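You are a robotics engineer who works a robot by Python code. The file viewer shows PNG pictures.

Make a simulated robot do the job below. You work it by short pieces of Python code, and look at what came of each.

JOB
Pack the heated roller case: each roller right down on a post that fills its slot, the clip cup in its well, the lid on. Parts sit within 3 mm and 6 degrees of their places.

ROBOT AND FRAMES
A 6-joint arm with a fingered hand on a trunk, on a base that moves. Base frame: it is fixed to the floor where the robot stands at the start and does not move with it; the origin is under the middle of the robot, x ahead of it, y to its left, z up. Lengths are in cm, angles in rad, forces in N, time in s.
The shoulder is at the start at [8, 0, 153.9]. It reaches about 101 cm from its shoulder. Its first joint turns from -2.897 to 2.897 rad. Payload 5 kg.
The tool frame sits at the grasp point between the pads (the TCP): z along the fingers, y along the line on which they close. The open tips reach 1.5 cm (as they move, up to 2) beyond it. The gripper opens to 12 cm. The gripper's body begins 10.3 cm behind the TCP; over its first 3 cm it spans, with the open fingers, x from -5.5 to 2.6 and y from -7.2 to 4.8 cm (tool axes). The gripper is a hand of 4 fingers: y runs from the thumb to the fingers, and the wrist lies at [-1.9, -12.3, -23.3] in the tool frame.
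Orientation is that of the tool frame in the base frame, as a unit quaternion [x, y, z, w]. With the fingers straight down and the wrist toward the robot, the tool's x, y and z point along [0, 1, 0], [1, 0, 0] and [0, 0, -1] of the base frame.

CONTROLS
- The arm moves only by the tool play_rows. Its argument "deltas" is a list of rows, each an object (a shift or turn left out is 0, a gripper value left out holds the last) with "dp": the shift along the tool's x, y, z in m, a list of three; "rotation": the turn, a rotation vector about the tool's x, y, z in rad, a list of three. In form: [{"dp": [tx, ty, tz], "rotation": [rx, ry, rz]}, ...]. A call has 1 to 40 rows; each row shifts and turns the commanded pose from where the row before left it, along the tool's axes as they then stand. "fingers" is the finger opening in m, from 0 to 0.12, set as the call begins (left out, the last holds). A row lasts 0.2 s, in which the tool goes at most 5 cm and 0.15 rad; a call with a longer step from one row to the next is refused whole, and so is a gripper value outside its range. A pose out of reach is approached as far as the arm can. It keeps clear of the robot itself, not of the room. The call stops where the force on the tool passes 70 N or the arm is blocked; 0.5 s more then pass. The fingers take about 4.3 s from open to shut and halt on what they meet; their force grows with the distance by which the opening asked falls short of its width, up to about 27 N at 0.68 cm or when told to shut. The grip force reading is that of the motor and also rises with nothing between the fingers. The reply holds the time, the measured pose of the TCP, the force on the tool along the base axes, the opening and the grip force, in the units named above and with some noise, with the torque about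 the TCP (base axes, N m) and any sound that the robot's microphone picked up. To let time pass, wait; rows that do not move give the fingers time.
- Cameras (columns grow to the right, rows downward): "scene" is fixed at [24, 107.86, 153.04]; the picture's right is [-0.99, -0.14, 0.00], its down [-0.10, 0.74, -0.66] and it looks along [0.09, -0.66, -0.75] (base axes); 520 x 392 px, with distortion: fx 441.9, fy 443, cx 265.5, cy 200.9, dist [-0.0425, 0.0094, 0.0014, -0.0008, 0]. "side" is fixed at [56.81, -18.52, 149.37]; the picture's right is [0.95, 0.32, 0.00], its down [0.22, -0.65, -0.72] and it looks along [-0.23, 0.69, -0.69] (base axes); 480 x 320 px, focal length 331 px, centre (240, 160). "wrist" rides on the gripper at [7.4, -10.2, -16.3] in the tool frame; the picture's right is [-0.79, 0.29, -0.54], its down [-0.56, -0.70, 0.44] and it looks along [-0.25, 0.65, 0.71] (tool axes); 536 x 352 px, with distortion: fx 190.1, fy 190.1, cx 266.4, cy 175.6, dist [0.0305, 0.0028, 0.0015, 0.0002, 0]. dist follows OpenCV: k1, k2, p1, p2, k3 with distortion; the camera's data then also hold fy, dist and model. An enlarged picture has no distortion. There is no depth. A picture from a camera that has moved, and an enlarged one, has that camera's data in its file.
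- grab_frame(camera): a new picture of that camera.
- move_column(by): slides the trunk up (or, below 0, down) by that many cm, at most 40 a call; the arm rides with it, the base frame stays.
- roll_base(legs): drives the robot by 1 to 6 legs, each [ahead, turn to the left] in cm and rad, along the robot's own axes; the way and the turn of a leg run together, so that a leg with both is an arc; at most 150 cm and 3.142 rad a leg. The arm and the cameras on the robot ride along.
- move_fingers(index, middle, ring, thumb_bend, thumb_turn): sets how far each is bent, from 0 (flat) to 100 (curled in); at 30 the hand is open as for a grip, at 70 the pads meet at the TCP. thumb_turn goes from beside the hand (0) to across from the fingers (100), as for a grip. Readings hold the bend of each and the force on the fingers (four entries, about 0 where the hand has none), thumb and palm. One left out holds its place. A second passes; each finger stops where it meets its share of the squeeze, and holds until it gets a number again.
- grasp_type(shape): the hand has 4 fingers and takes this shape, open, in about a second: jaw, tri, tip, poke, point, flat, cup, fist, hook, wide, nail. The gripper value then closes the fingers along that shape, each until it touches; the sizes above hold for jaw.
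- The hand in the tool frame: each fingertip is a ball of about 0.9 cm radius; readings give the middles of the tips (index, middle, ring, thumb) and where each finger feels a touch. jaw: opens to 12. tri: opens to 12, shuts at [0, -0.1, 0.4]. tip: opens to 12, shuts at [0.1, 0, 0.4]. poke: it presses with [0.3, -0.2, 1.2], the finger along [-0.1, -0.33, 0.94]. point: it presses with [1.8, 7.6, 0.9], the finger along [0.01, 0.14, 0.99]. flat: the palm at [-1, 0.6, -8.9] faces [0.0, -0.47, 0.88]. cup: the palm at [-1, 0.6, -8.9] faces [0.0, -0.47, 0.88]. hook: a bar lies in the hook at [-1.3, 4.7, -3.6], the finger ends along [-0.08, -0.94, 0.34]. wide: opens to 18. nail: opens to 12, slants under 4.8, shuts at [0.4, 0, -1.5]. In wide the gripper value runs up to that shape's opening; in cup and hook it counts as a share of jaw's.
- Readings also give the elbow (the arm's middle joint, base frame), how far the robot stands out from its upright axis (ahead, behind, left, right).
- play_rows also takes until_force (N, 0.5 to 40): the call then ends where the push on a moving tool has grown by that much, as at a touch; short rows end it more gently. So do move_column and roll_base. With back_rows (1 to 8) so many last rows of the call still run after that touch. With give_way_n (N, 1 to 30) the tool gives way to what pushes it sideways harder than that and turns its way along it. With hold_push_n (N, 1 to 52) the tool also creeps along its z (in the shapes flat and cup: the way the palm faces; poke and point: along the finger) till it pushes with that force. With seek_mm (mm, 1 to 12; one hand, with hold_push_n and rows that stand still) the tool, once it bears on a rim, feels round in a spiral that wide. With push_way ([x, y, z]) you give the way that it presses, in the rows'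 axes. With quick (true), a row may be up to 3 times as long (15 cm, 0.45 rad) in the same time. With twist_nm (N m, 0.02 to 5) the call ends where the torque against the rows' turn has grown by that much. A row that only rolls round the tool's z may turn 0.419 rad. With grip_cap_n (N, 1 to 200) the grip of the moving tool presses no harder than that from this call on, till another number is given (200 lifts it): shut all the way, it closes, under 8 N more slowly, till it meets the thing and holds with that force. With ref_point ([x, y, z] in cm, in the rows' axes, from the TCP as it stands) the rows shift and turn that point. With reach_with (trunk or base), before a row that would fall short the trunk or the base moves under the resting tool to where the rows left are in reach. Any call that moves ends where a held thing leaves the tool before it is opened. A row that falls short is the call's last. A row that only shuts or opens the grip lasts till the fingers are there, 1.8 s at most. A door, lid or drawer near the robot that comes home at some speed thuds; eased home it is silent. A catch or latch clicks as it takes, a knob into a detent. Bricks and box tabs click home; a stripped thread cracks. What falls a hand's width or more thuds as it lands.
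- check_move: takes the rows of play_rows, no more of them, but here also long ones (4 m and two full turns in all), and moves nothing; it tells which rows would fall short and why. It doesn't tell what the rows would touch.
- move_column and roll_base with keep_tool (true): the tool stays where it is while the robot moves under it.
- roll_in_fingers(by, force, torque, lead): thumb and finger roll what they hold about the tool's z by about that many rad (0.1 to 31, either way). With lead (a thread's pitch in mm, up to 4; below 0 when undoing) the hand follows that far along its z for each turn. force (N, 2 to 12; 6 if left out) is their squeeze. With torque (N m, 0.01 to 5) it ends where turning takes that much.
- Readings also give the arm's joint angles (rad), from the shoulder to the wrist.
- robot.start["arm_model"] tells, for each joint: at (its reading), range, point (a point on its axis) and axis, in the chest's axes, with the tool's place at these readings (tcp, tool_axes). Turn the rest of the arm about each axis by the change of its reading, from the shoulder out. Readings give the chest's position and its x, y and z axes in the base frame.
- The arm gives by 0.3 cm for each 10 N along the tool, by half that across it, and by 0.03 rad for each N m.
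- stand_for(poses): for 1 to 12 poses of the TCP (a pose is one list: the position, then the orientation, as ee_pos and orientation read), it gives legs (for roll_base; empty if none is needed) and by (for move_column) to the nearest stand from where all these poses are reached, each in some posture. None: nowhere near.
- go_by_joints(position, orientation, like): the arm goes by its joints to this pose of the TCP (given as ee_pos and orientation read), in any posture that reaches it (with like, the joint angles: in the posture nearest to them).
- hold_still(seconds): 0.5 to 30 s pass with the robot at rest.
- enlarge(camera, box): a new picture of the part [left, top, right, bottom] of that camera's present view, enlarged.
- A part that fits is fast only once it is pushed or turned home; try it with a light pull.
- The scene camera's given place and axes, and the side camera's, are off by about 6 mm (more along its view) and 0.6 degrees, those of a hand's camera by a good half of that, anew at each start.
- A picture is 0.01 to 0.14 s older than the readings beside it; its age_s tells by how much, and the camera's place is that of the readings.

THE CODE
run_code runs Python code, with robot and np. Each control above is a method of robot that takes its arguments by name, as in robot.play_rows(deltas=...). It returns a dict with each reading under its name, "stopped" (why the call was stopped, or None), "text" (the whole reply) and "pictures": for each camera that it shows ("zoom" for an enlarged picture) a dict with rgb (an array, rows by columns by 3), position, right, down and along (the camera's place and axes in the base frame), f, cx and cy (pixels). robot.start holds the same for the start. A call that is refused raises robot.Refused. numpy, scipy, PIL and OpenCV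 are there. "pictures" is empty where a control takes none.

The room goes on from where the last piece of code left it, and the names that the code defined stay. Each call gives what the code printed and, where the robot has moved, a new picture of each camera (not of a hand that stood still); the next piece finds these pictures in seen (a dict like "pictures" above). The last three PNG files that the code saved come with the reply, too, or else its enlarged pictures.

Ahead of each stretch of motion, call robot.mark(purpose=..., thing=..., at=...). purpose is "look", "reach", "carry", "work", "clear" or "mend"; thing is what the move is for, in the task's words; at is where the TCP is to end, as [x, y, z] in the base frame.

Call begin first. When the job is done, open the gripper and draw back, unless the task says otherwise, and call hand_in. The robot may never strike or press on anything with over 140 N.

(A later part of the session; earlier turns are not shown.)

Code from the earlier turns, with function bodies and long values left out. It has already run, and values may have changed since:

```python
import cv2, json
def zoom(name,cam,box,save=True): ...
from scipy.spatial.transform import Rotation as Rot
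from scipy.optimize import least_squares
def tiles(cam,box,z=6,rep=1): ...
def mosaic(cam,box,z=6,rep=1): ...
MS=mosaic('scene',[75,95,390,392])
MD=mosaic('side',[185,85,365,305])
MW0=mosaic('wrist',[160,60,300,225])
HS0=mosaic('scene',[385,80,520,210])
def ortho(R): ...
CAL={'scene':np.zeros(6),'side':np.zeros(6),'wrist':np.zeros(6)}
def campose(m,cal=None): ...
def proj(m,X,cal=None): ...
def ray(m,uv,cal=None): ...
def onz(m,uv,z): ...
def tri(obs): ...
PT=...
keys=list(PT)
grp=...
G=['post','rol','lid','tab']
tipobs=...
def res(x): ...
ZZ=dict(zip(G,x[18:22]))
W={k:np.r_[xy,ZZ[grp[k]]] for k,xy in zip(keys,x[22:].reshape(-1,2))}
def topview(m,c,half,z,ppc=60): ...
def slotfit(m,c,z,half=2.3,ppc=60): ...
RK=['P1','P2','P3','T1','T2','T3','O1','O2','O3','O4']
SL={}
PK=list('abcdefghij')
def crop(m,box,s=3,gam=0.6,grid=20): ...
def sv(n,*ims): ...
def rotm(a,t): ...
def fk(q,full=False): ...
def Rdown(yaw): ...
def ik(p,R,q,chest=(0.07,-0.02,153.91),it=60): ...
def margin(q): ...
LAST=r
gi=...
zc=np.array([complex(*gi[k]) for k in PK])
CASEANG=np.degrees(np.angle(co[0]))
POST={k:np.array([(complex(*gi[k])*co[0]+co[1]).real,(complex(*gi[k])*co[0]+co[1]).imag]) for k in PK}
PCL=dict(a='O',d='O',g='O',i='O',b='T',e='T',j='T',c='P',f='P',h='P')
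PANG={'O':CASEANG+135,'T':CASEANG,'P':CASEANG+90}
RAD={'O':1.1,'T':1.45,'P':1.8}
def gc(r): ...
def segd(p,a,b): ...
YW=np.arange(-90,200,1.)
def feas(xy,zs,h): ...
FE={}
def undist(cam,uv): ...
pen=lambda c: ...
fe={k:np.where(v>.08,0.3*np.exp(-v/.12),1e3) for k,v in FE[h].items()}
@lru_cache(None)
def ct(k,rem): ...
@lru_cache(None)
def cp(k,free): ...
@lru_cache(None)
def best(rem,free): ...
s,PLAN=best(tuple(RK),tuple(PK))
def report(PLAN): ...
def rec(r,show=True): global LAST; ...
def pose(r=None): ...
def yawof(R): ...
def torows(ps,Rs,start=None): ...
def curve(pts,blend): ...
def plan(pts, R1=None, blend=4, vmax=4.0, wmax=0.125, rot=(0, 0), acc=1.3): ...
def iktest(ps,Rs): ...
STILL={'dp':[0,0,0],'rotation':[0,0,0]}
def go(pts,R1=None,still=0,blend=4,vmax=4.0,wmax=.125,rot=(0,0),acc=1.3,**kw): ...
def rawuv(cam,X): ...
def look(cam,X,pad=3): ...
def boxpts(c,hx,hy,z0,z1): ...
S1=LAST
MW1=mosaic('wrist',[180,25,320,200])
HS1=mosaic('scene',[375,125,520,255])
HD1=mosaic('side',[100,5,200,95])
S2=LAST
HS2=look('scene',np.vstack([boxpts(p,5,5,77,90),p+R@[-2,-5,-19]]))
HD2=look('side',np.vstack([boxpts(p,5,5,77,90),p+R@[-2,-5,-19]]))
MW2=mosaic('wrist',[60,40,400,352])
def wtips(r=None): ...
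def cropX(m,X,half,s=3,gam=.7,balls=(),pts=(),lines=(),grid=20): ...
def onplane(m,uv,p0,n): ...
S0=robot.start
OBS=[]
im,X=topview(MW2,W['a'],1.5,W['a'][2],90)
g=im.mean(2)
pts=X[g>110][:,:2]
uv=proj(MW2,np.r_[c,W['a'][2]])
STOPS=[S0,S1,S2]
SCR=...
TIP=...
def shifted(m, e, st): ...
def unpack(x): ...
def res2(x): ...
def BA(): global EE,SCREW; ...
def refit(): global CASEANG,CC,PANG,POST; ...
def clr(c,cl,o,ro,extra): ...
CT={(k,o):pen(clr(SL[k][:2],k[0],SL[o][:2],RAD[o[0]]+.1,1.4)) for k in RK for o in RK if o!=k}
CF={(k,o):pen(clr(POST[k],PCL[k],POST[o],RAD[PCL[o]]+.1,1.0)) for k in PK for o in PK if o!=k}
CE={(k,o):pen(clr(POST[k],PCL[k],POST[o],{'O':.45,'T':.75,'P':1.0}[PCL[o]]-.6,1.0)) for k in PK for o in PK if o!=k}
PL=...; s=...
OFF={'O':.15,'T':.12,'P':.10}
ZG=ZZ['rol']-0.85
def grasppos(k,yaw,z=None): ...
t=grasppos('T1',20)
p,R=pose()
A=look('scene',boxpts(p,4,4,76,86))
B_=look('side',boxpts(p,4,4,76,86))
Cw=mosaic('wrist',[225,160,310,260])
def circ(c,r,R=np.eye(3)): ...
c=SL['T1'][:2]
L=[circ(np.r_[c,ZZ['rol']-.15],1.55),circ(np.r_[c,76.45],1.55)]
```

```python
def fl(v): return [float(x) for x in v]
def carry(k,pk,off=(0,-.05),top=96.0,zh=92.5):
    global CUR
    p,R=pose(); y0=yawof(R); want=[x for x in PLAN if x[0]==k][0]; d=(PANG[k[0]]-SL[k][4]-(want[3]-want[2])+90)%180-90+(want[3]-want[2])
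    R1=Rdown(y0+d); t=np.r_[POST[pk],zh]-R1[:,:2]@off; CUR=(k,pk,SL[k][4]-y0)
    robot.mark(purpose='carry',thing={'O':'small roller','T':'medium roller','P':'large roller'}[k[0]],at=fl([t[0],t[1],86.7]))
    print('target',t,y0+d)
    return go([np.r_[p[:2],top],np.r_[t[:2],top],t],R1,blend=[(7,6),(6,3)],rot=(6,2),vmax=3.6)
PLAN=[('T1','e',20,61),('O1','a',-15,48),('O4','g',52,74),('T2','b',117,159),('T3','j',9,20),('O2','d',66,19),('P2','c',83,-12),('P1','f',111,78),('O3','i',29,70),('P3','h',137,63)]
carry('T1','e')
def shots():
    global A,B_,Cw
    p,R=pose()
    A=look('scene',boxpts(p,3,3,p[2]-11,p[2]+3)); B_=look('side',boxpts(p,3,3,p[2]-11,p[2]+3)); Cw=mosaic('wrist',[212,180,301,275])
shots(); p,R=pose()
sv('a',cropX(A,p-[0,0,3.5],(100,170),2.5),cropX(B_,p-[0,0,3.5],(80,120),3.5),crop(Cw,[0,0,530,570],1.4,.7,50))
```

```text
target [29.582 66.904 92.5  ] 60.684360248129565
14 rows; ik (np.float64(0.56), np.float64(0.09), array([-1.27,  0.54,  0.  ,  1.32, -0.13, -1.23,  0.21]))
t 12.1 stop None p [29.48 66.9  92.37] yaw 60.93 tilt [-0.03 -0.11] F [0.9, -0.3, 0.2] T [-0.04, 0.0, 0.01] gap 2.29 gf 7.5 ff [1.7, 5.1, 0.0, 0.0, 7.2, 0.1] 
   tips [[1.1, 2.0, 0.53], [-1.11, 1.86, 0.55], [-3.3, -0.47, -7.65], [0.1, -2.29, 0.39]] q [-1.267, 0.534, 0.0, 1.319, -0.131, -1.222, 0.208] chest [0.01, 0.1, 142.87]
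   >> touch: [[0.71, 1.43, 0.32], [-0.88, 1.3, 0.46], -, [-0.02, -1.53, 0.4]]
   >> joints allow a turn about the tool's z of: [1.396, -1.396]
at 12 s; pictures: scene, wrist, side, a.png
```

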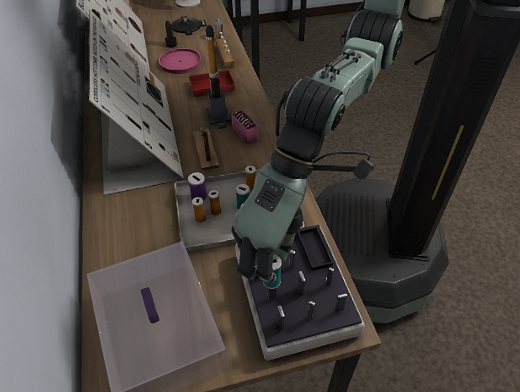

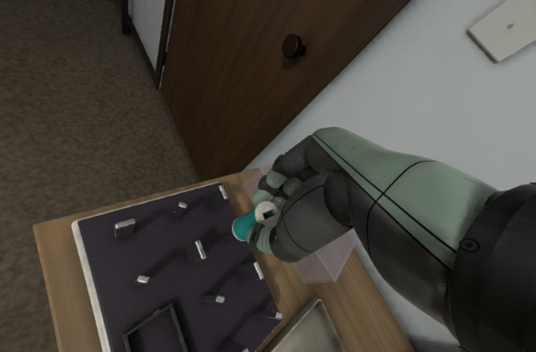

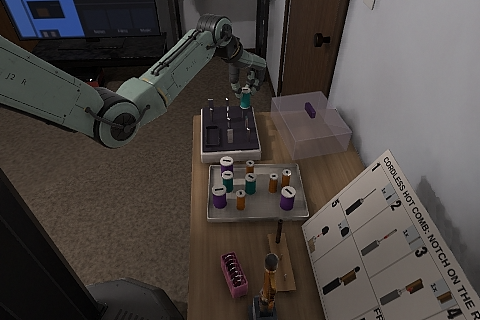

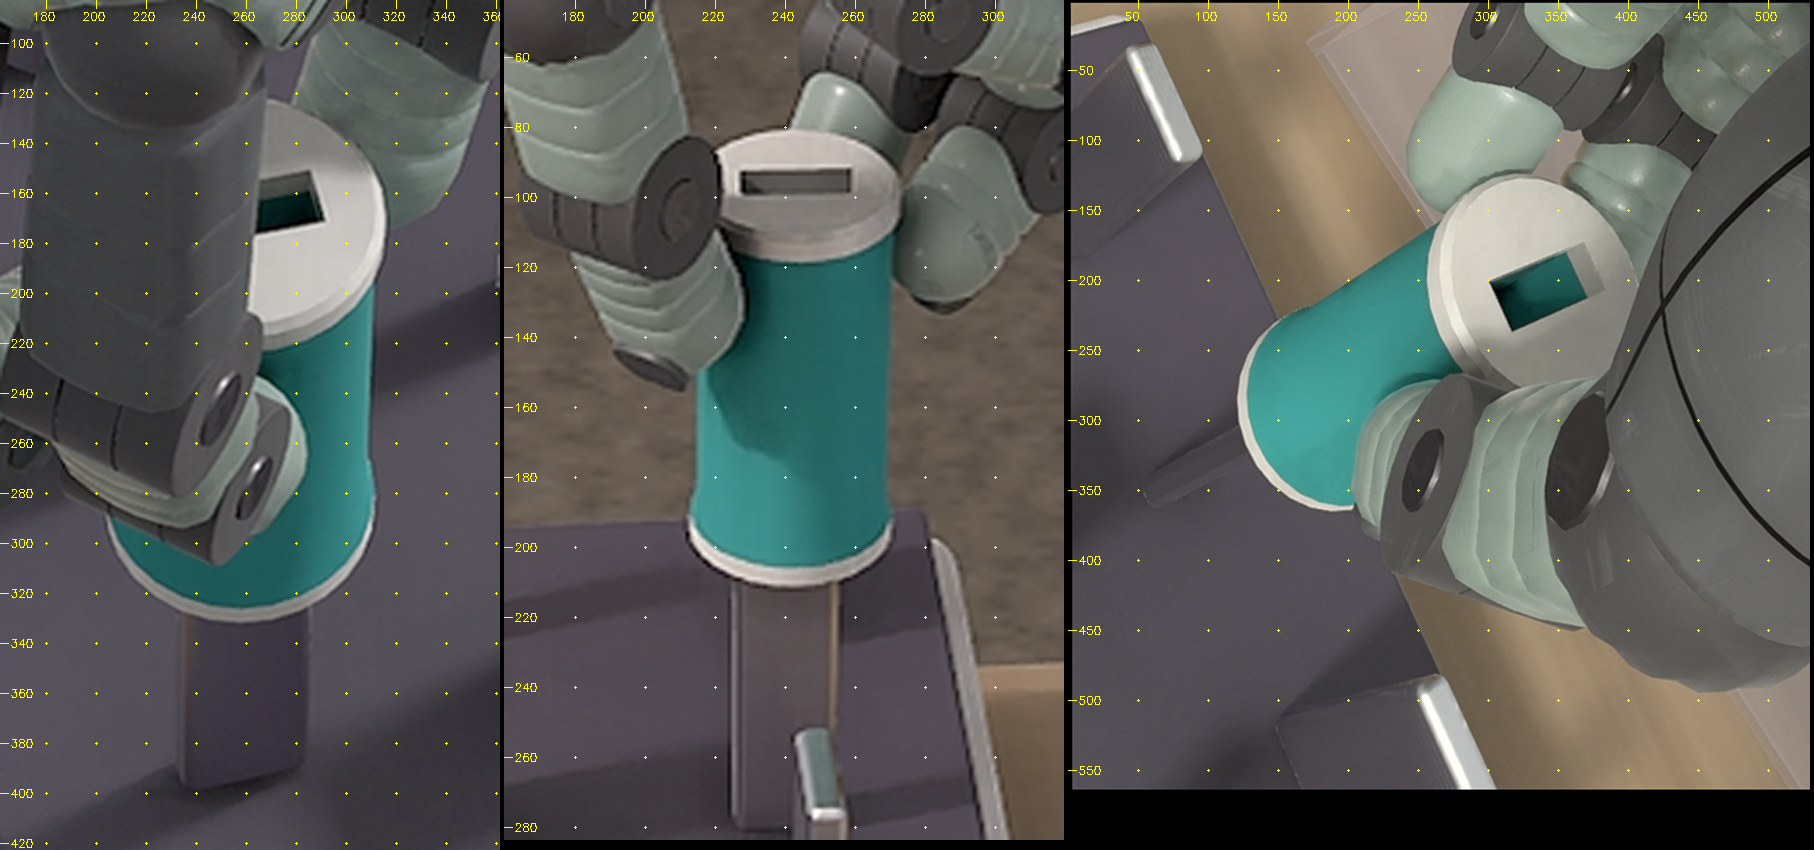

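```python
from scipy.ndimage import map_coordinates, gaussian_filter1d
HR=6.2
def chroma(rgb,cl):
    r,g,b=[rgb[...,i] for i in range(3)]; s=r+g+b+12
    return {'T':(g-r)/s/.33,'O':((r-b)/s-.25)/.33,'P':(b-g)/s/.40}[cl]
def contour(m,c,ax,prof):
    rb,rf,hf=prof; cp_=campose(m)[0]; v=cp_-c; v=v-ax*(v@ax); D=np.linalg.norm(v); e1=v/D; e2=np.cross(ax,e1); P=[];N=[]
    for s in(-1,1):
        a=np.arccos(rb/D); n=np.cos(a)*e1+s*np.sin(a)*e2
        for h in np.linspace(1.4,4.9,18): P.append(c+ax*h+rb*n);N.append(ax)
    for a in np.linspace(-1.2,1.2,30):
        P.append(c+ax*hf+rf*(np.cos(a)*e1+np.sin(a)*e2)); N.append(-np.sin(a)*e1+np.cos(a)*e2)
    P=np.array(P); uv=proj(m,P); t=proj(m,P+.01*np.array(N))-uv; n=np.c_[t[:,1],-t[:,0]]; n/=np.linalg.norm(n,axis=1)[:,None]
    n*=np.sign(((uv-proj(m,c+ax*2))*n).sum(1))[:,None]
    return uv,n
def edges(m,uv,n,cl,rng):
    s=np.arange(-rng-4,rng+4.01,.25); Q=uv[:,None]+n[:,None]*s[None,:,None]
    rgb=np.stack([map_coordinates(m['rgb'][...,i].astype(np.float32),[Q[...,1],Q[...,0]],order=1) for i in range(3)],-1)
    ch=gaussian_filter1d(chroma(rgb,cl),2,axis=1); gr=np.linalg.norm(gaussian_filter1d(rgb,2.5,axis=1,order=1),axis=-1); out=np.full(len(uv),np.nan)
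    for i in range(len(uv)):
        if ch[i,:6].mean()<.55: continue
        j=np.argmax(ch[i]<.5*min(ch[i,:8].mean(),1.1))
        if j<10 or j>len(s)-10: continue
        jj=j-8+gr[i,j-8:j+9].argmax(); out[i]=s[jj]
    return out
SLEN={'O':1.12,'T':1.71,'P':2.31}
def axof(x): a=np.array([x[3],x[4],1.]); return a/np.linalg.norm(a)
def slotobs(m,top,ax,cl):
    e1=np.cross([0,1,0],ax); e1/=np.linalg.norm(e1); e2=np.cross(ax,e1); n=200; g=(np.arange(n)-(n-1)/2)/60; gx,gy=np.meshgrid(g,g)
    X=top+gx[...,None]*e1+gy[...,None]*e2; uv=proj(m,X).astype(np.float32); im=cv2.remap(m['rgb'],uv[...,0],uv[...,1],cv2.INTER_CUBIC)
    gg=cv2.GaussianBlur(im.min(2).astype(np.float32),(0,0),1); rr=np.hypot(gx,gy); lev=np.percentile(gg[rr<1],80); bst=None
    for th in(.85,.8,.75,.7,.62,.55,.48):
        nl,lab=cv2.connectedComponents((gg<lev*th).astype(np.uint8)); l=lab[n//2,n//2]
        if l==0: continue
        pts=np.c_[gx[lab==l],gy[lab==l]]; (cx,cy),(w,h),a=cv2.minAreaRect((pts*100).astype(np.float32))
        if w<h: w,h,a=h,w,a+90
        er=abs(w/100-SLEN[cl])+abs(h/100-.715)+max(0,.93-len(pts)/3600/(w*h/1e4+1e-9))
        if bst is None or er<bst[0]: bst=(er,proj(m,top+cx/100*e1+cy/100*e2),a%180)
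    return bst if bst and bst[0]<.14 else None
PROF={c:[RAD[c],RAD[c]+.1,.3] for c in 'OTP'}
def fitroller(ms,c0,cl,free=False,verbose=True):
    x=np.r_[c0,0,0,PROF[cl]]; wt={'scene':1,'side':1,'wrist':.35}
    for rng in(12,8,4,2.5,2.5):
        E=[];S=[]
        for m in ms:
            uv,n=contour(m,x[:3],axof(x),x[5:]); d=edges(m,uv,n,cl,rng*(2 if m['cam']=='wrist' else 1)); ok=np.isfinite(d); E.append((m,ok,(uv+n*d[:,None])[ok]))
            so=slotobs(m,x[:3]+axof(x)*HR,axof(x),cl)
            if so: S.append((m,so[1],so[2]))
        def f(y):
            y=y if free else np.r_[y,x[5:]]; r=[]
            for m,ok,q in E:
                uv,n=contour(m,y[:3],axof(y),y[5:]); r.append(((uv[ok]-q)*n[ok]).sum(1)*wt[m['cam']])
            for m,uv,a in S: r.append((proj(m,y[:3]+axof(y)*HR)-uv)*2*wt[m['cam']])
            r.append(y[3:5]*3); r.append((y[:3]-c0)*.3)
            return np.concatenate(r)
        s=least_squares(f,x if free else x[:5],loss='soft_l1' if rng>4 else 'cauchy',f_scale=.8); x[:len(s.x)]=s.x
    if verbose: print(' bottom',x[:3],'lean deg',np.degrees(x[3:5]).round(2),x[5:] if free else '','n',[(m['cam'],int(ok[:18].sum()),int(ok[18:36].sum()),int(ok[36:].sum())) for m,ok,q in E],'med res %.2f'%np.median(np.abs(s.fun)),'slot',[(m['cam'],round(a,1)) for m,uv,a in S])
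    return x,[a for m,uv,a in S]
for k in('P1','P2','T1','T2','O2','O3','O4'):
    print(k,SL[k][:2]); fitroller([MS,MD],np.r_[SL[k][:2],ZZ['rol']-HR],k[0],True)
p,R=pose(); print(POST['e'])
x,a=fitroller([A,B_],p-[0,0,5.35],'T',True); x,a=fitroller([A,B_,Cw],p-[0,0,5.35],'T',True)
```

```text
P1 [50.504 39.755]
 bottom [50.502 39.754 76.428] lean deg [0.01 0.02] [1.795 1.892 0.411] n [('scene', 16, 16, 13), ('side', 13, 15, 29)] med res 0.02 slot [('scene', 146.4), ('side', 146.6)]
P2 [32.958 34.527]
 bottom [32.956 34.53  76.414] lean deg [-0.03 -0.05] [1.795 1.891 0.415] n [('scene', 13, 17, 10), ('side', 13, 15, 30)] med res 0.03 slot [('scene', 28.4), ('side', 28.7)]
T1 [46.755 51.003]
 bottom [46.764 50.999 76.419] lean deg [-0.09  0.03] [1.448 1.546 0.423] n [('scene', 16, 16, 30), ('side', 17, 10, 14)] med res 0.02 slot [('scene', 162.7), ('side', 162.4)]
T2 [39.518 41.573]
 bottom [39.522 41.571 76.42 ] lean deg [-0.03  0.01] [1.443 1.538 0.405] n [('scene', 17, 16, 10), ('side', 16, 16, 30)] med res 0.02 slot [('scene', 160.8), ('side', 161.0)]
O2 [45.483 43.872]
 bottom [45.479 43.873 76.42 ] lean deg [ 0.07 -0.01] [1.096 1.197 0.414] n [('scene', 17, 17, 30), ('side', 17, 17, 30)] med res 0.02 slot [('scene', 25.3), ('side', 25.6)]
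O3 [38.767 35.181]
 bottom [38.773 35.189 76.424] lean deg [-0.04 -0.04] [1.096 1.198 0.417] n [('scene', 16, 17, 20), ('side', 16, 16, 30)] med res 0.02 slot [('scene', 116.6), ('side', 117.4)]
O4 [37.736 46.659]
 bottom [37.717 46.743 76.414] lean deg [ 0.18 -0.8 ] [1.095 1.188 0.482] n [('scene', 10, 17, 30), ('side', 15, 13, 0)] med res 0.02 slot [('scene', 136.4), ('side', 137.2)]
[29.558 66.861]
 bottom [29.614 66.801 86.958] lean deg [-0.12  0.47] [1.444 1.558 0.438] n [('scene', 0, 15, 29), ('side', 9, 18, 30)] med res 0.02 slot [('side', 21.3)]
 bottom [29.607 66.717 86.918] lean deg [-0.06  1.95] [1.44  1.636 0.545] n [('scene', 0, 15, 29), ('side', 9, 18, 30), ('wrist', 16, 0, 27)] med res 0.25 slot [('side', 21.8)]
at 12 s; pictures: none, as the robot has not moved
```

```python
PROF={c:[RAD[c]-.005,RAD[c]+.095,.415] for c in 'OTP'}
x,a=fitroller([A,B_],p-[0,0,5.35],'T'); xw,aw=fitroller([Cw],p-[0,0,5.35],'T'); fitroller([A,B_,Cw],p-[0,0,5.35],'T')
def rect(c,l,w,ang,z):
    a=np.radians(ang); u=np.array([np.cos(a),np.sin(a)]); v=np.array([-u[1],u[0]])
    return np.array([np.r_[np.asarray(c)[:2]+u*l/2*i+v*w/2*j,z] for i,j in((1,1),(1,-1),(-1,-1),(-1,1),(1,1))])
def boxl(c,l,w,ang,z0,z1):
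    a,b=rect(c,l,w,ang,z0),rect(c,l,w,ang,z1); return [a,b]+[np.array([a[i],b[i]]) for i in range(4)]
PLEN={'O':.9,'T':1.5,'P':2.1}
ZD=81.22
def postl(k): return boxl(POST[k],PLEN[PCL[k]],.5,PANG[PCL[k]],ZD,86.42)
sv('a',*[cropX(MS,np.r_[POST[k],84],(45,85),4.5,lines=postl(k),grid=0) for k in 'eifa'])
sv('b',*[cropX(MD,np.r_[POST[k],84],(30,55),7,lines=postl(k),grid=0) for k in 'eifa'])
S3=LAST; MW3=mosaic('wrist',[85,165,300,335]); im=MW3['rgb'].copy()
for k in PK:
    for l in postl(k): cv2.polylines(im,[np.round(proj(MW3,l)*16).astype(np.int32)],False,(255,40,40),1,cv2.LINE_AA,4)
sv('c',im)
```

```text
bottom [29.614 66.811 86.964] lean deg [-0.11  0.31]  n [('scene', 0, 15, 29), ('side', 9, 18, 30)] med res 0.09 slot [('side', 21.6)]
 bottom [29.396 66.657 87.115] lean deg [-0.98  0.08]  n [('wrist', 16, 0, 29)] med res 0.00 slot []
 bottom [29.611 66.816 86.965] lean deg [-0.05  0.15]  n [('scene', 0, 15, 29), ('side', 9, 18, 30), ('wrist', 15, 0, 12)] med res 0.06 slot [('side', 20.6), ('wrist', 19.4)]
at 12 s; pictures: a.png, b.png, c.png
```

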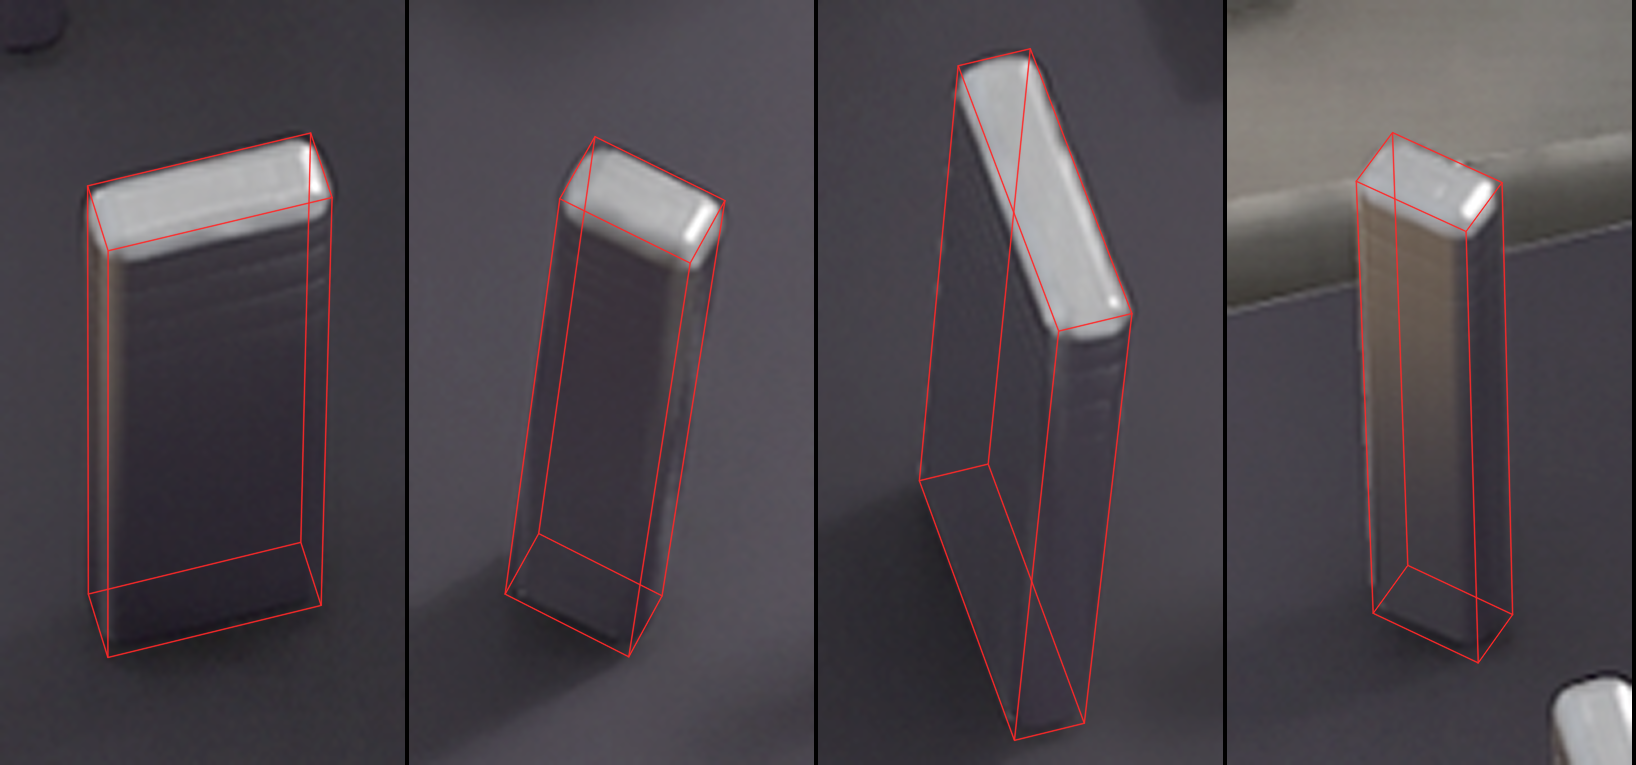

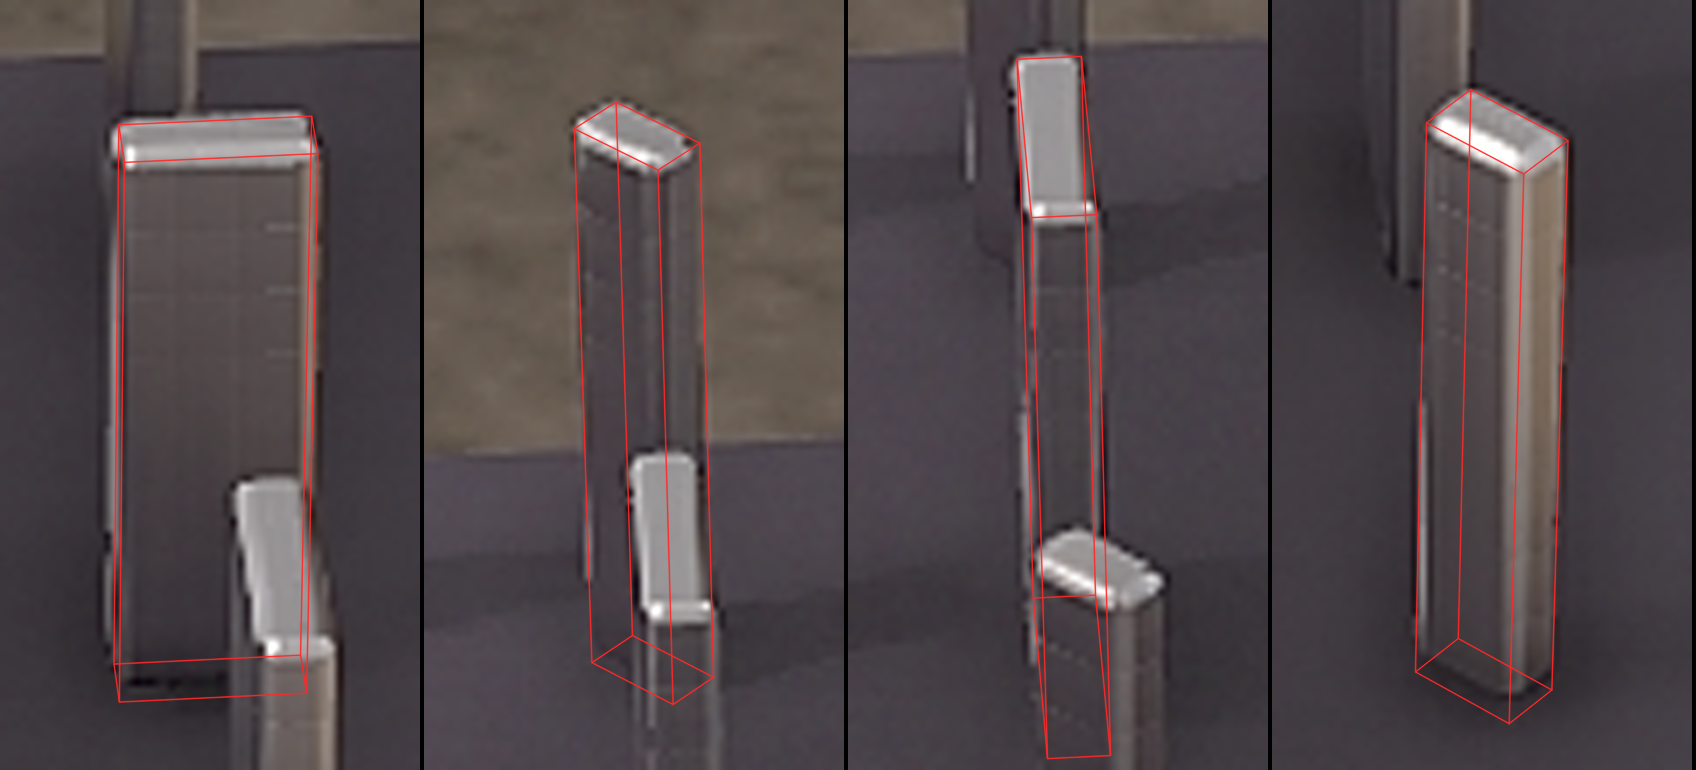

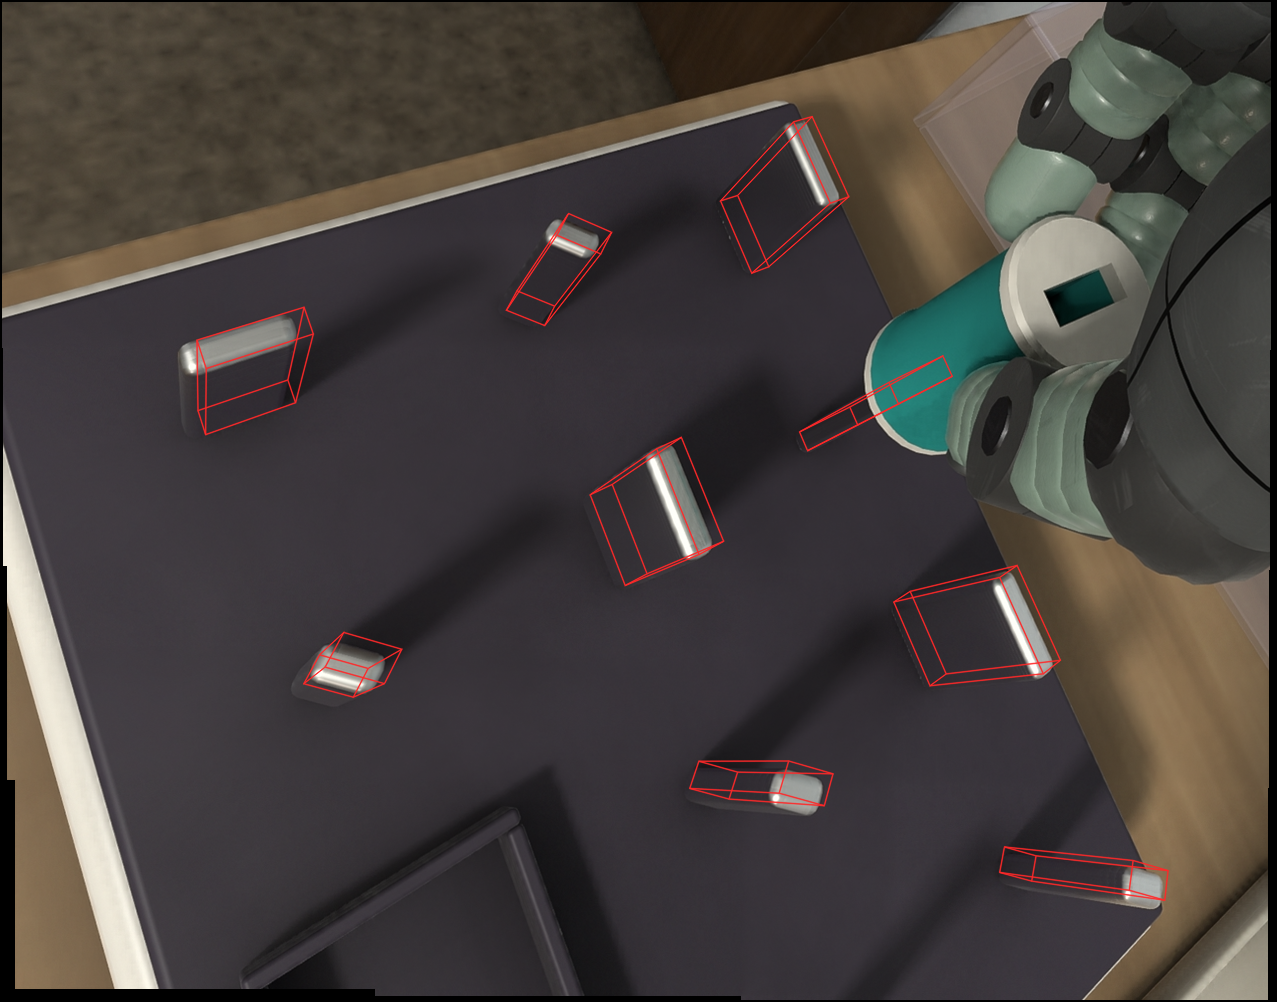

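```python
ZD=81.4
STOPS.append(S3)
for k,uv in dict(j=(239,345),i=(572,238),h=(812,163),f=(679,502),g=(348,668),d=(796,792),c=(1023,625),a=(1143,887)).items(): OBS.append((MW3,k,np.array(uv,float),2.5,3))
s=BA(); refit()
def slotedge(m,top,ax,cl,a0):
    e1=np.cross([0,1,0],ax); e1/=np.linalg.norm(e1); e2=np.cross(ax,e1); g=m['rgb'].min(2).astype(np.float32); L,Wd=SLEN[cl]-.01,.70
    nl=int(L*10); q=np.array([(t,s*Wd/2) for s in(-1,1) for t in np.linspace(-L/2+.1,L/2-.1,nl)]+[(s*L/2,t) for s in(-1,1) for t in np.linspace(-.25,.25,6)])
    n=np.array([(0,s) for s in(-1,1) for t in range(nl)]+[(s,0) for s in(-1,1) for t in range(6)],float)
    def samp(P): uv=proj(m,top+P[...,:1]*e1+P[...,1:]*e2); return map_coordinates(g,[uv[...,1],uv[...,0]],order=1)
    r2=lambda a: np.array([[np.cos(a),-np.sin(a)],[np.sin(a),np.cos(a)]])
    rg=.3 if m['cam']=='wrist' else .12; gs=np.arange(-rg,rg+.001,.03); D=np.stack(np.meshgrid(gs,gs),-1).reshape(-1,1,2); b=(-1e9,)
    for a in np.radians(a0+np.arange(-14,15,2)):
        sc=np.clip(np.log((samp(D+(q+.05*n)@r2(a).T)+5)/(samp(D+(q-.05*n)@r2(a).T)+5)),-.4,.4).mean(1); i=sc.argmax()
        if sc[i]>b[0]: b=(sc[i],np.r_[D[i,0],a])
    y=b[1]
    for it in range(3):
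        s=np.arange(-.1,.1001,.005); P=y[:2]+(q[:,None]+n[:,None]*s[None,:,None])@r2(y[2]).T; v=samp(P); gr=gaussian_filter1d(v,3,axis=1,order=1)
        j=gr[:,5:-5].argmax(1)+5; ok=(v[:,-1]>v[:,0]*1.15+4)&(j>5)&(j<len(s)-6)&(v[:,-1]>.55*np.percentile(v[:,-1],85)); E=P[np.arange(len(q)),j]
        if ok.sum()<8: return None
        so=least_squares(lambda y:((((E-y[:2])@r2(y[2])-q)*n).sum(1))[ok],y,loss='cauchy',f_scale=.01); y=so.x
    inl=(np.abs(so.fun)<.02).sum()/len(q)
    return dict(cam=m['cam'],ang=np.degrees(y[2]),inl=inl,off=y[:2],uv=proj(m,top+y[0]*e1+y[1]*e2))
x,a=fitroller([A,B_],p-[0,0,5.35],'T'); print(POST['e'],PANG)
for m in(A,B_,Cw): print(slotedge(m,x[:3]+axof(x)*HR,axof(x),'T',PANG['T']))
for k in RK:
    o=[slotedge(m,np.r_[SL[k][:2],ZZ['rol']],np.array([0,0,1.]),k[0],SL[k][4]) for m in(MS,MD)]; print(k,SL[k][4].round(1),[(round(v['ang'],1),round(v['inl'],2)) for v in o])
```

```text
{'scene': array([-0.465, -0.412,  0.174,  0.011, -0.005,  0.001]), 'side': array([-0.231,  0.034,  0.65 , -0.008, -0.001, -0.004]), 'wrist': array([ 0.147, -0.419, -0.999, -0.003,  0.001, -0.001])} {'post': np.float64(86.3779741763618), 'rol': np.float64(82.62497400571593), 'lid': np.float64(84.12446255145534), 'tab': np.float64(75.987887746449)} 
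screws [[ -0.448  -0.143 -13.674]
 [ -2.862  -0.144 -13.672]
 [ -2.86   -2.627 -15.445]
 [ -0.438  -2.633 -15.45 ]] 
E [[ 0.039 -0.042 -0.025  0.     0.     0.   ]
 [-0.057 -0.024  0.069  0.     0.     0.   ]
 [-0.074  0.021 -0.048 -0.001 -0.    -0.   ]
 [ 0.088  0.048  0.003  0.    -0.    -0.001]] rms 0.4917482178039249 max 2.2712195561044073 134 95
a [33.85  56.708 86.378] [-0.021 -0.071  0.   ]
h [27.335 71.845 86.378] [-0.038 -0.09   0.   ]
j [17.272 67.476 86.378] [-0.038 -0.095  0.   ]
P1 [50.475 39.712 82.625] [-0.029 -0.046  0.006]
P2 [32.945 34.471 82.625] [-0.011 -0.054  0.006]
T1 [46.718 50.943 82.625] [-0.035 -0.058  0.006]
5.490436766629873 23.33137809886205 (25.56564931805196+62.08642531583282j) 0.02498710360504801
 bottom [29.577 66.733 86.967] lean deg [-0.09  0.24]  n [('scene', 0, 15, 29), ('side', 9, 18, 30)] med res 0.03 slot [('side', 21.3)]
[29.52  66.782] {'O': np.float64(158.33137809886205), 'T': np.float64(23.33137809886205), 'P': np.float64(113.33137809886205)}
{'cam': 'scene', 'ang': np.float64(20.797287813589605), 'inl': np.float64(0.41304347826086957), 'off': array([0.013, 0.052]), 'uv': array([258.408, 166.522])}
{'cam': 'side', 'ang': np.float64(23.31967028482121), 'inl': np.float64(0.391304347826087), 'off': array([-0.008, -0.004]), 'uv': array([242.812,  95.668])}
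{'cam': 'wrist', 'ang': np.float64(20.276749342136796), 'inl': np.float64(0.8043478260869565), 'off': array([-0.058, -0.029]), 'uv': array([343.346, 203.69 ])}
P1 146.5 [(np.float64(146.3), np.float64(1.0)), (np.float64(146.6), np.float64(0.98))]
P2 28.5 [(np.float64(28.5), np.float64(0.9)), (np.float64(28.7), np.float64(0.59))]
P3 7.8 [(np.float64(7.9), np.float64(1.0)), (np.float64(8.0), np.float64(0.69))]
T1 162.5 [(np.float64(162.4), np.float64(0.96)), (np.float64(162.9), np.float64(0.74))]
T2 161.0 [(np.float64(161.1), np.float64(0.96)), (np.float64(160.8), np.float64(0.91))]
T3 12.4 [(np.float64(12.5), np.float64(0.74)), (np.float64(12.8), np.float64(0.76))]
O1 95.1 [(np.float64(95.5), np.float64(0.82)), (np.float64(95.3), np.float64(0.79))]
O2 25.6 [(np.float64(25.1), np.float64(0.82)), (np.float64(26.1), np.float64(0.62))]
O3 117.0 [(np.float64(117.5), np.float64(0.88)), (np.float64(117.3), np.float64(0.71))]
O4 136.6 [(np.float64(136.3), np.float64(1.0)), (np.float64(137.1), np.float64(0.65))]
at 12 s; pictures: none, as the robot has not moved
```

```python
def insert(x,ang,extra=.2,force=4):
    k,pk,_=CUR; p,R=pose(); ax=axof(x); da=(PANG[k[0]]-ang+90)%180-90
    lean=np.cross(ax,[0,0,1]); lean=lean if np.linalg.norm(lean)>np.radians(.45) else 0*lean
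    D=Rot.from_rotvec([0,0,np.radians(da)]).as_matrix()@Rot.from_rotvec(lean).as_matrix(); R1=D@R
    p1=np.r_[POST[pk],x[2]]+D@(p-x[:3]); gap=x[2]-86.42; tot=x[2]-ZD+extra
    print(' corr',(p1-p).round(2),'turn %.1f'%da,'gap %.2f'%gap)
    d=[max(0,(gap-.3)*.5),max(0,gap-.3),gap-.05,gap+.25]; n=int(np.ceil((tot-.3-d[-1])/.5)); d+=list(np.linspace(d[-1],tot-.3,n+1)[1:])+[tot]
    w=[.7]+[1]*(len(d)-1); rv=Rot.from_matrix(R.T@R1).as_rotvec()
    r=rec(robot.play_rows(deltas=torows([p+(p1-p)*a-[0,0,z] for a,z in zip(w,d)],[R@Rot.from_rotvec(rv*a).as_matrix() for a in w]),until_force=force))
    shots(); pn,Rn=pose(); y,a=fitroller([A,B_],np.r_[POST[pk],x[2]-(p[2]-pn[2])],k[0]); print(' off post',(y[:2]-POST[pk]).round(2),'above deck %.2f'%(y[2]-ZD))
    show(y); return y
def show(x):
    c=x[:3]+[0,0,2.5]; L=[circ(x[:3]+axof(x)*.415,RAD[CUR[0][0]]+.095)]+postl(CUR[1])
    sv('a',cropX(A,c,(130,160),1.8,lines=L,grid=0),cropX(B_,c,(95,115),2.5,lines=L,grid=0),crop(Cw,[0,0,530,570],1,.7,0))
y=insert(x,20.6)
```

```text
corr [-0.06  0.04  0.  ] turn 2.7 gap 0.55
t 15.5 stop None p [29.61 66.81 86.66] yaw 63.40 tilt [0.14 0.09] F [-0.9, 0.9, 3.1] T [0.02, 0.02, 0.02] gap 2.29 gf 8.0 ff [2.1, 5.6, 0.0, 0.1, 6.8, 0.0] 
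   tips [[1.1, 1.88, 0.46], [-1.11, 1.86, 0.55], [-3.3, -0.47, -7.65], [-0.07, -2.33, 0.38]] q [-1.26, 0.518, 0.0, 1.178, -0.108, -1.058, 0.176] chest [-0.01, 0.07, 142.88]
   >> touch: [[0.74, 1.44, 0.33], [-0.93, 1.28, 0.5], -, [-0.05, -1.48, 0.37]]
   >> joints allow a turn about the tool's z of: [1.222, -1.222]
 bottom [29.566 66.795 81.307] lean deg [-0.06 -0.43]  n [('scene', 0, 14, 26), ('side', 7, 18, 21)] med res 0.02 slot [('side', 23.4)]
 off post [0.05 0.01] above deck -0.09
at 15 s; pictures: scene, wrist, side, a.png
```

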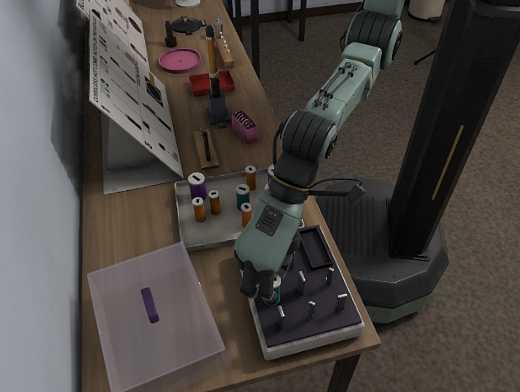

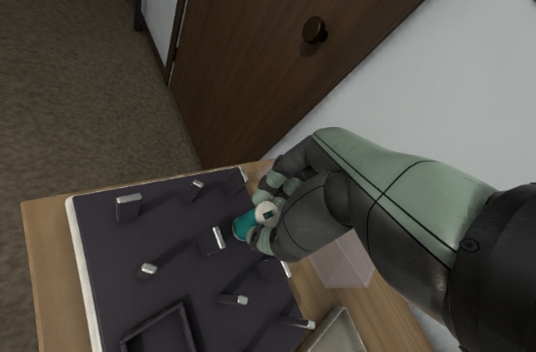

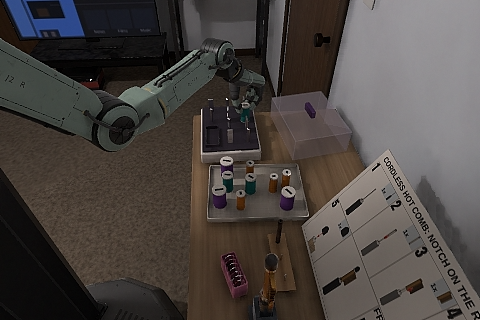

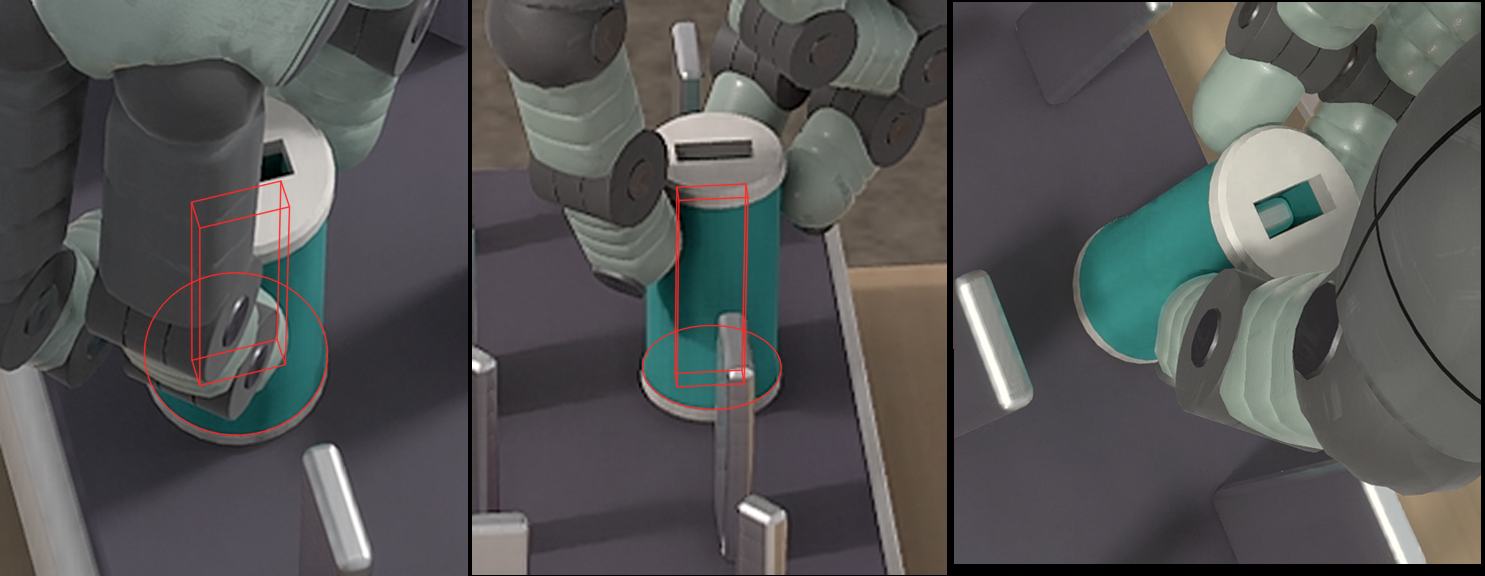

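```python
ZD=81.31
DONE={'T1':'e'}
def handballs(g):
    yt=g/2+.85; yb=-(g/2+1.08)
    ch=[[(1.15,yt,.5,.9),(1.15,yt+1.1,-.85,1.0),(1.0,yt+1.7,-3.8,1.15)],[(-1.15,yt,.5,.9),(-1.15,yt+1.6,-.8,1.0),(-1.2,yt+3.0,-3.8,1.15)],[(-3.4,2.75,-3.8,1.2),(-3.35,-.6,-4.7,1.05)],[(.1,yb,.38,1.0),(.15,yb-1.3,-2.0,1.15),(.2,yb-2.0,-5.5,1.6)]]
    return np.vstack([np.linspace(c[i],c[i+1],6) for c in ch for i in range(len(c)-1)])
def dcyl(X,c,r,z1): 
    a=np.linalg.norm(X[:,:2]-c[:2],axis=1)-r; b=X[:,2]-z1; return np.where((a>0)&(b>0),np.hypot(a,b),np.maximum(a,b))
def dbox(X,c,l,w,ang,z1):
    a=np.radians(ang); d=X[:,:2]-c[:2]; q=np.c_[np.abs(d@[np.cos(a),np.sin(a)])-l/2,np.abs(d@[-np.sin(a),np.cos(a)])-w/2,X[:,2]-z1]
    return np.linalg.norm(np.maximum(q,0),axis=1)+np.minimum(q.max(1),0)
LIDC=np.mean([W[k] for k in('L1','L2','L3','L4')],0)
def dists(X,done,skip=()):
    o={}
    for k in RK:
        if k in skip: continue
        o[k]=dcyl(X,POST[done[k]],RAD[k[0]]+.1,ZD+HR) if k in done else dcyl(X,SL[k],RAD[k[0]]+.1,ZZ['rol'])
    for k in PK:
        if k not in skip: o[k]=dbox(X,POST[k],PLEN[PCL[k]],.5,PANG[PCL[k]],86.42)
    o['lid']=dbox(X,LIDC,18.6,23.9,32.2,ZZ['lid']); o['case']=dbox(X,CC,18.8,24.2,CASEANG,81.4)
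    return o
def clearance(ps,Rs,g,done=None,skip=()):
    hb=handballs(g); X=np.vstack([p+hb[:,:3]@R.T for p,R in zip(ps,Rs)]); r=np.tile(hb[:,3],len(ps))
    return sorted([(round(float((v-r).min()),2),k) for k,v in dists(X,DONE if done is None else done,skip).items()])[:3]
GH={'O':1.55,'T':2.3,'P':3.05}; GO={'O':3.3,'T':4.0,'P':4.7}; GR={'O':2.8,'T':3.5,'P':4.3}
def report3(PLAN):
    d={}
    for k,pk,y0,y1,*_ in PLAN:
        a=clearance([grasppos(k,y0)+[0,0,z] for z in(0,1,2)],[Rdown(y0)]*3,GO[k[0]],d,(k,)); d[k]=pk
        b=clearance([np.r_[POST[pk],86.66+z] for z in(0,1,2)],[Rdown(y1)]*3,GR[k[0]],d,(k,pk)); print(k,pk,y0,y1,a[:2],b[:2])
OFF={'O':.03,'T':.0,'P':-.02}
report3(PLAN)
```

```text
T1 e 20 61 [(2.2, 'O1'), (3.49, 'O4')] [(1.29, 'h'), (1.73, 'f')]
O1 a -15 48 [(1.26, 'O2'), (1.87, 'P1')] [(1.25, 'b'), (1.89, 'c')]
O4 g 52 74 [(1.35, 'T3'), (1.56, 'P3')] [(1.26, 'j'), (1.47, 'f')]
T2 b 117 159 [(1.41, 'O3'), (2.73, 'P3')] [(1.6, 'd'), (1.7, 'O1')]
T3 j 9 20 [(2.35, 'O3'), (2.49, 'P2')] [(0.83, 'i'), (2.32, 'O4')]
O2 d 66 19 [(2.84, 'P1'), (4.76, 'O3')] [(0.86, 'c'), (2.1, 'O1')]
P2 c 83 -12 [(2.1, 'O3'), (3.54, 'P3')] [(1.06, 'O2'), (1.21, 'O1')]
P1 f 111 78 [(9.8, 'O3'), (11.39, 'lid')] [(0.82, 'i'), (0.86, 'T1')]
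O3 i 29 70 [(9.45, 'P3'), (15.42, 'case')] [(0.99, 'P1'), (1.26, 'h')]
P3 h 137 63 [(0.28, 'case'), (1.63, 'T2')] [(0.68, 'P1'), (1.1, 'O3')]
at 15 s; pictures: none, as the robot has not moved
```

```python
RY=np.array([Rdown(y) for y in YW])
def yclr(c,g,fn):
    hb=handballs(g); X=(c+np.einsum('yij,bj->ybi',RY,hb[:,:3])).reshape(-1,3); return (fn(X).reshape(len(YW),-1)-hb[:,3]).min(1)
def tables():
    global CT,CF,CE,fe
    CT={(k,o):pen(yclr(np.r_[SL[k][:2],ZG],GO[k[0]],lambda X:dcyl(X,SL[o],RAD[o[0]]+.1,ZZ['rol']))) for k in RK for o in RK if o!=k}
    CF={(k,o):pen(yclr(np.r_[POST[k],86.66],GR[PCL[k]],lambda X:dcyl(X,POST[o],RAD[PCL[o]]+.1,ZD+HR))) for k in PK for o in PK if o!=k}
    CE={(k,o):pen(yclr(np.r_[POST[k],86.66],GR[PCL[k]],lambda X:dbox(X,POST[o],PLEN[PCL[o]],.5,PANG[PCL[o]],86.42))) for k in PK for o in PK if o!=k}
    fe={k:np.where(v>.1,1.0*np.exp(-v/.15),1e3) for k,v in FE[142].items()}
    for k in RK: fe[k]=fe[k]+pen(yclr(np.r_[SL[k][:2],ZG],GO[k[0]],lambda X:np.min([dbox(X,CC,18.8,24.2,CASEANG,81.4),dcyl(X,POST['b'],1.55,87.5),dcyl(X,POST['a'],1.2,87.5)],0)))+0.7*((YW-55)/90)**2
    for k in PK: fe[k]=fe[k]+0.7*((YW-55)/90)**2
    ct.cache_clear();cp.cache_clear();best.cache_clear()
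tables()
s,PL=best(tuple(k for k in RK if k not in DONE),tuple(k for k in PK if k not in DONE.values())); print(s); PLAN=[PLAN[0]]+list(PL); report3(PLAN)
```

```text
20.15685541920232
T1 e 20 61 [(2.2, 'O1'), (3.49, 'O4')] [(1.29, 'h'), (1.73, 'f')]
O1 a -14.0 49.0 [(1.21, 'O2'), (1.88, 'P1')] [(1.28, 'b'), (1.84, 'c')]
O4 g 53.0 75.0 [(1.34, 'T3'), (1.62, 'P3')] [(1.23, 'j'), (1.52, 'f')]
P3 f 43.0 149.0 [(2.17, 'case'), (2.76, 'T3')] [(0.97, 'i'), (1.18, 'O4')]
T2 b 115.0 157.0 [(1.28, 'O3'), (2.84, 'T3')] [(1.49, 'd'), (1.82, 'O1')]
T3 j 11.0 22.0 [(2.36, 'O3'), (2.55, 'P2')] [(0.88, 'i'), (1.48, 'P3')]
O2 d 61.0 14.0 [(2.74, 'P1'), (4.67, 'O3')] [(1.06, 'c'), (1.83, 'O1')]
P2 c 85.0 -10.0 [(2.16, 'O3'), (10.83, 'case')] [(0.73, 'P3'), (0.92, 'O2')]
O3 i 29.0 70.0 [(4.76, 'P1'), (15.42, 'case')] [(0.99, 'P3'), (1.26, 'h')]
P1 h 95.0 62.0 [(11.61, 'lid'), (13.67, 'case')] [(0.69, 'P3'), (1.03, 'O3')]
at 15 s; pictures: none, as the robot has not moved
```

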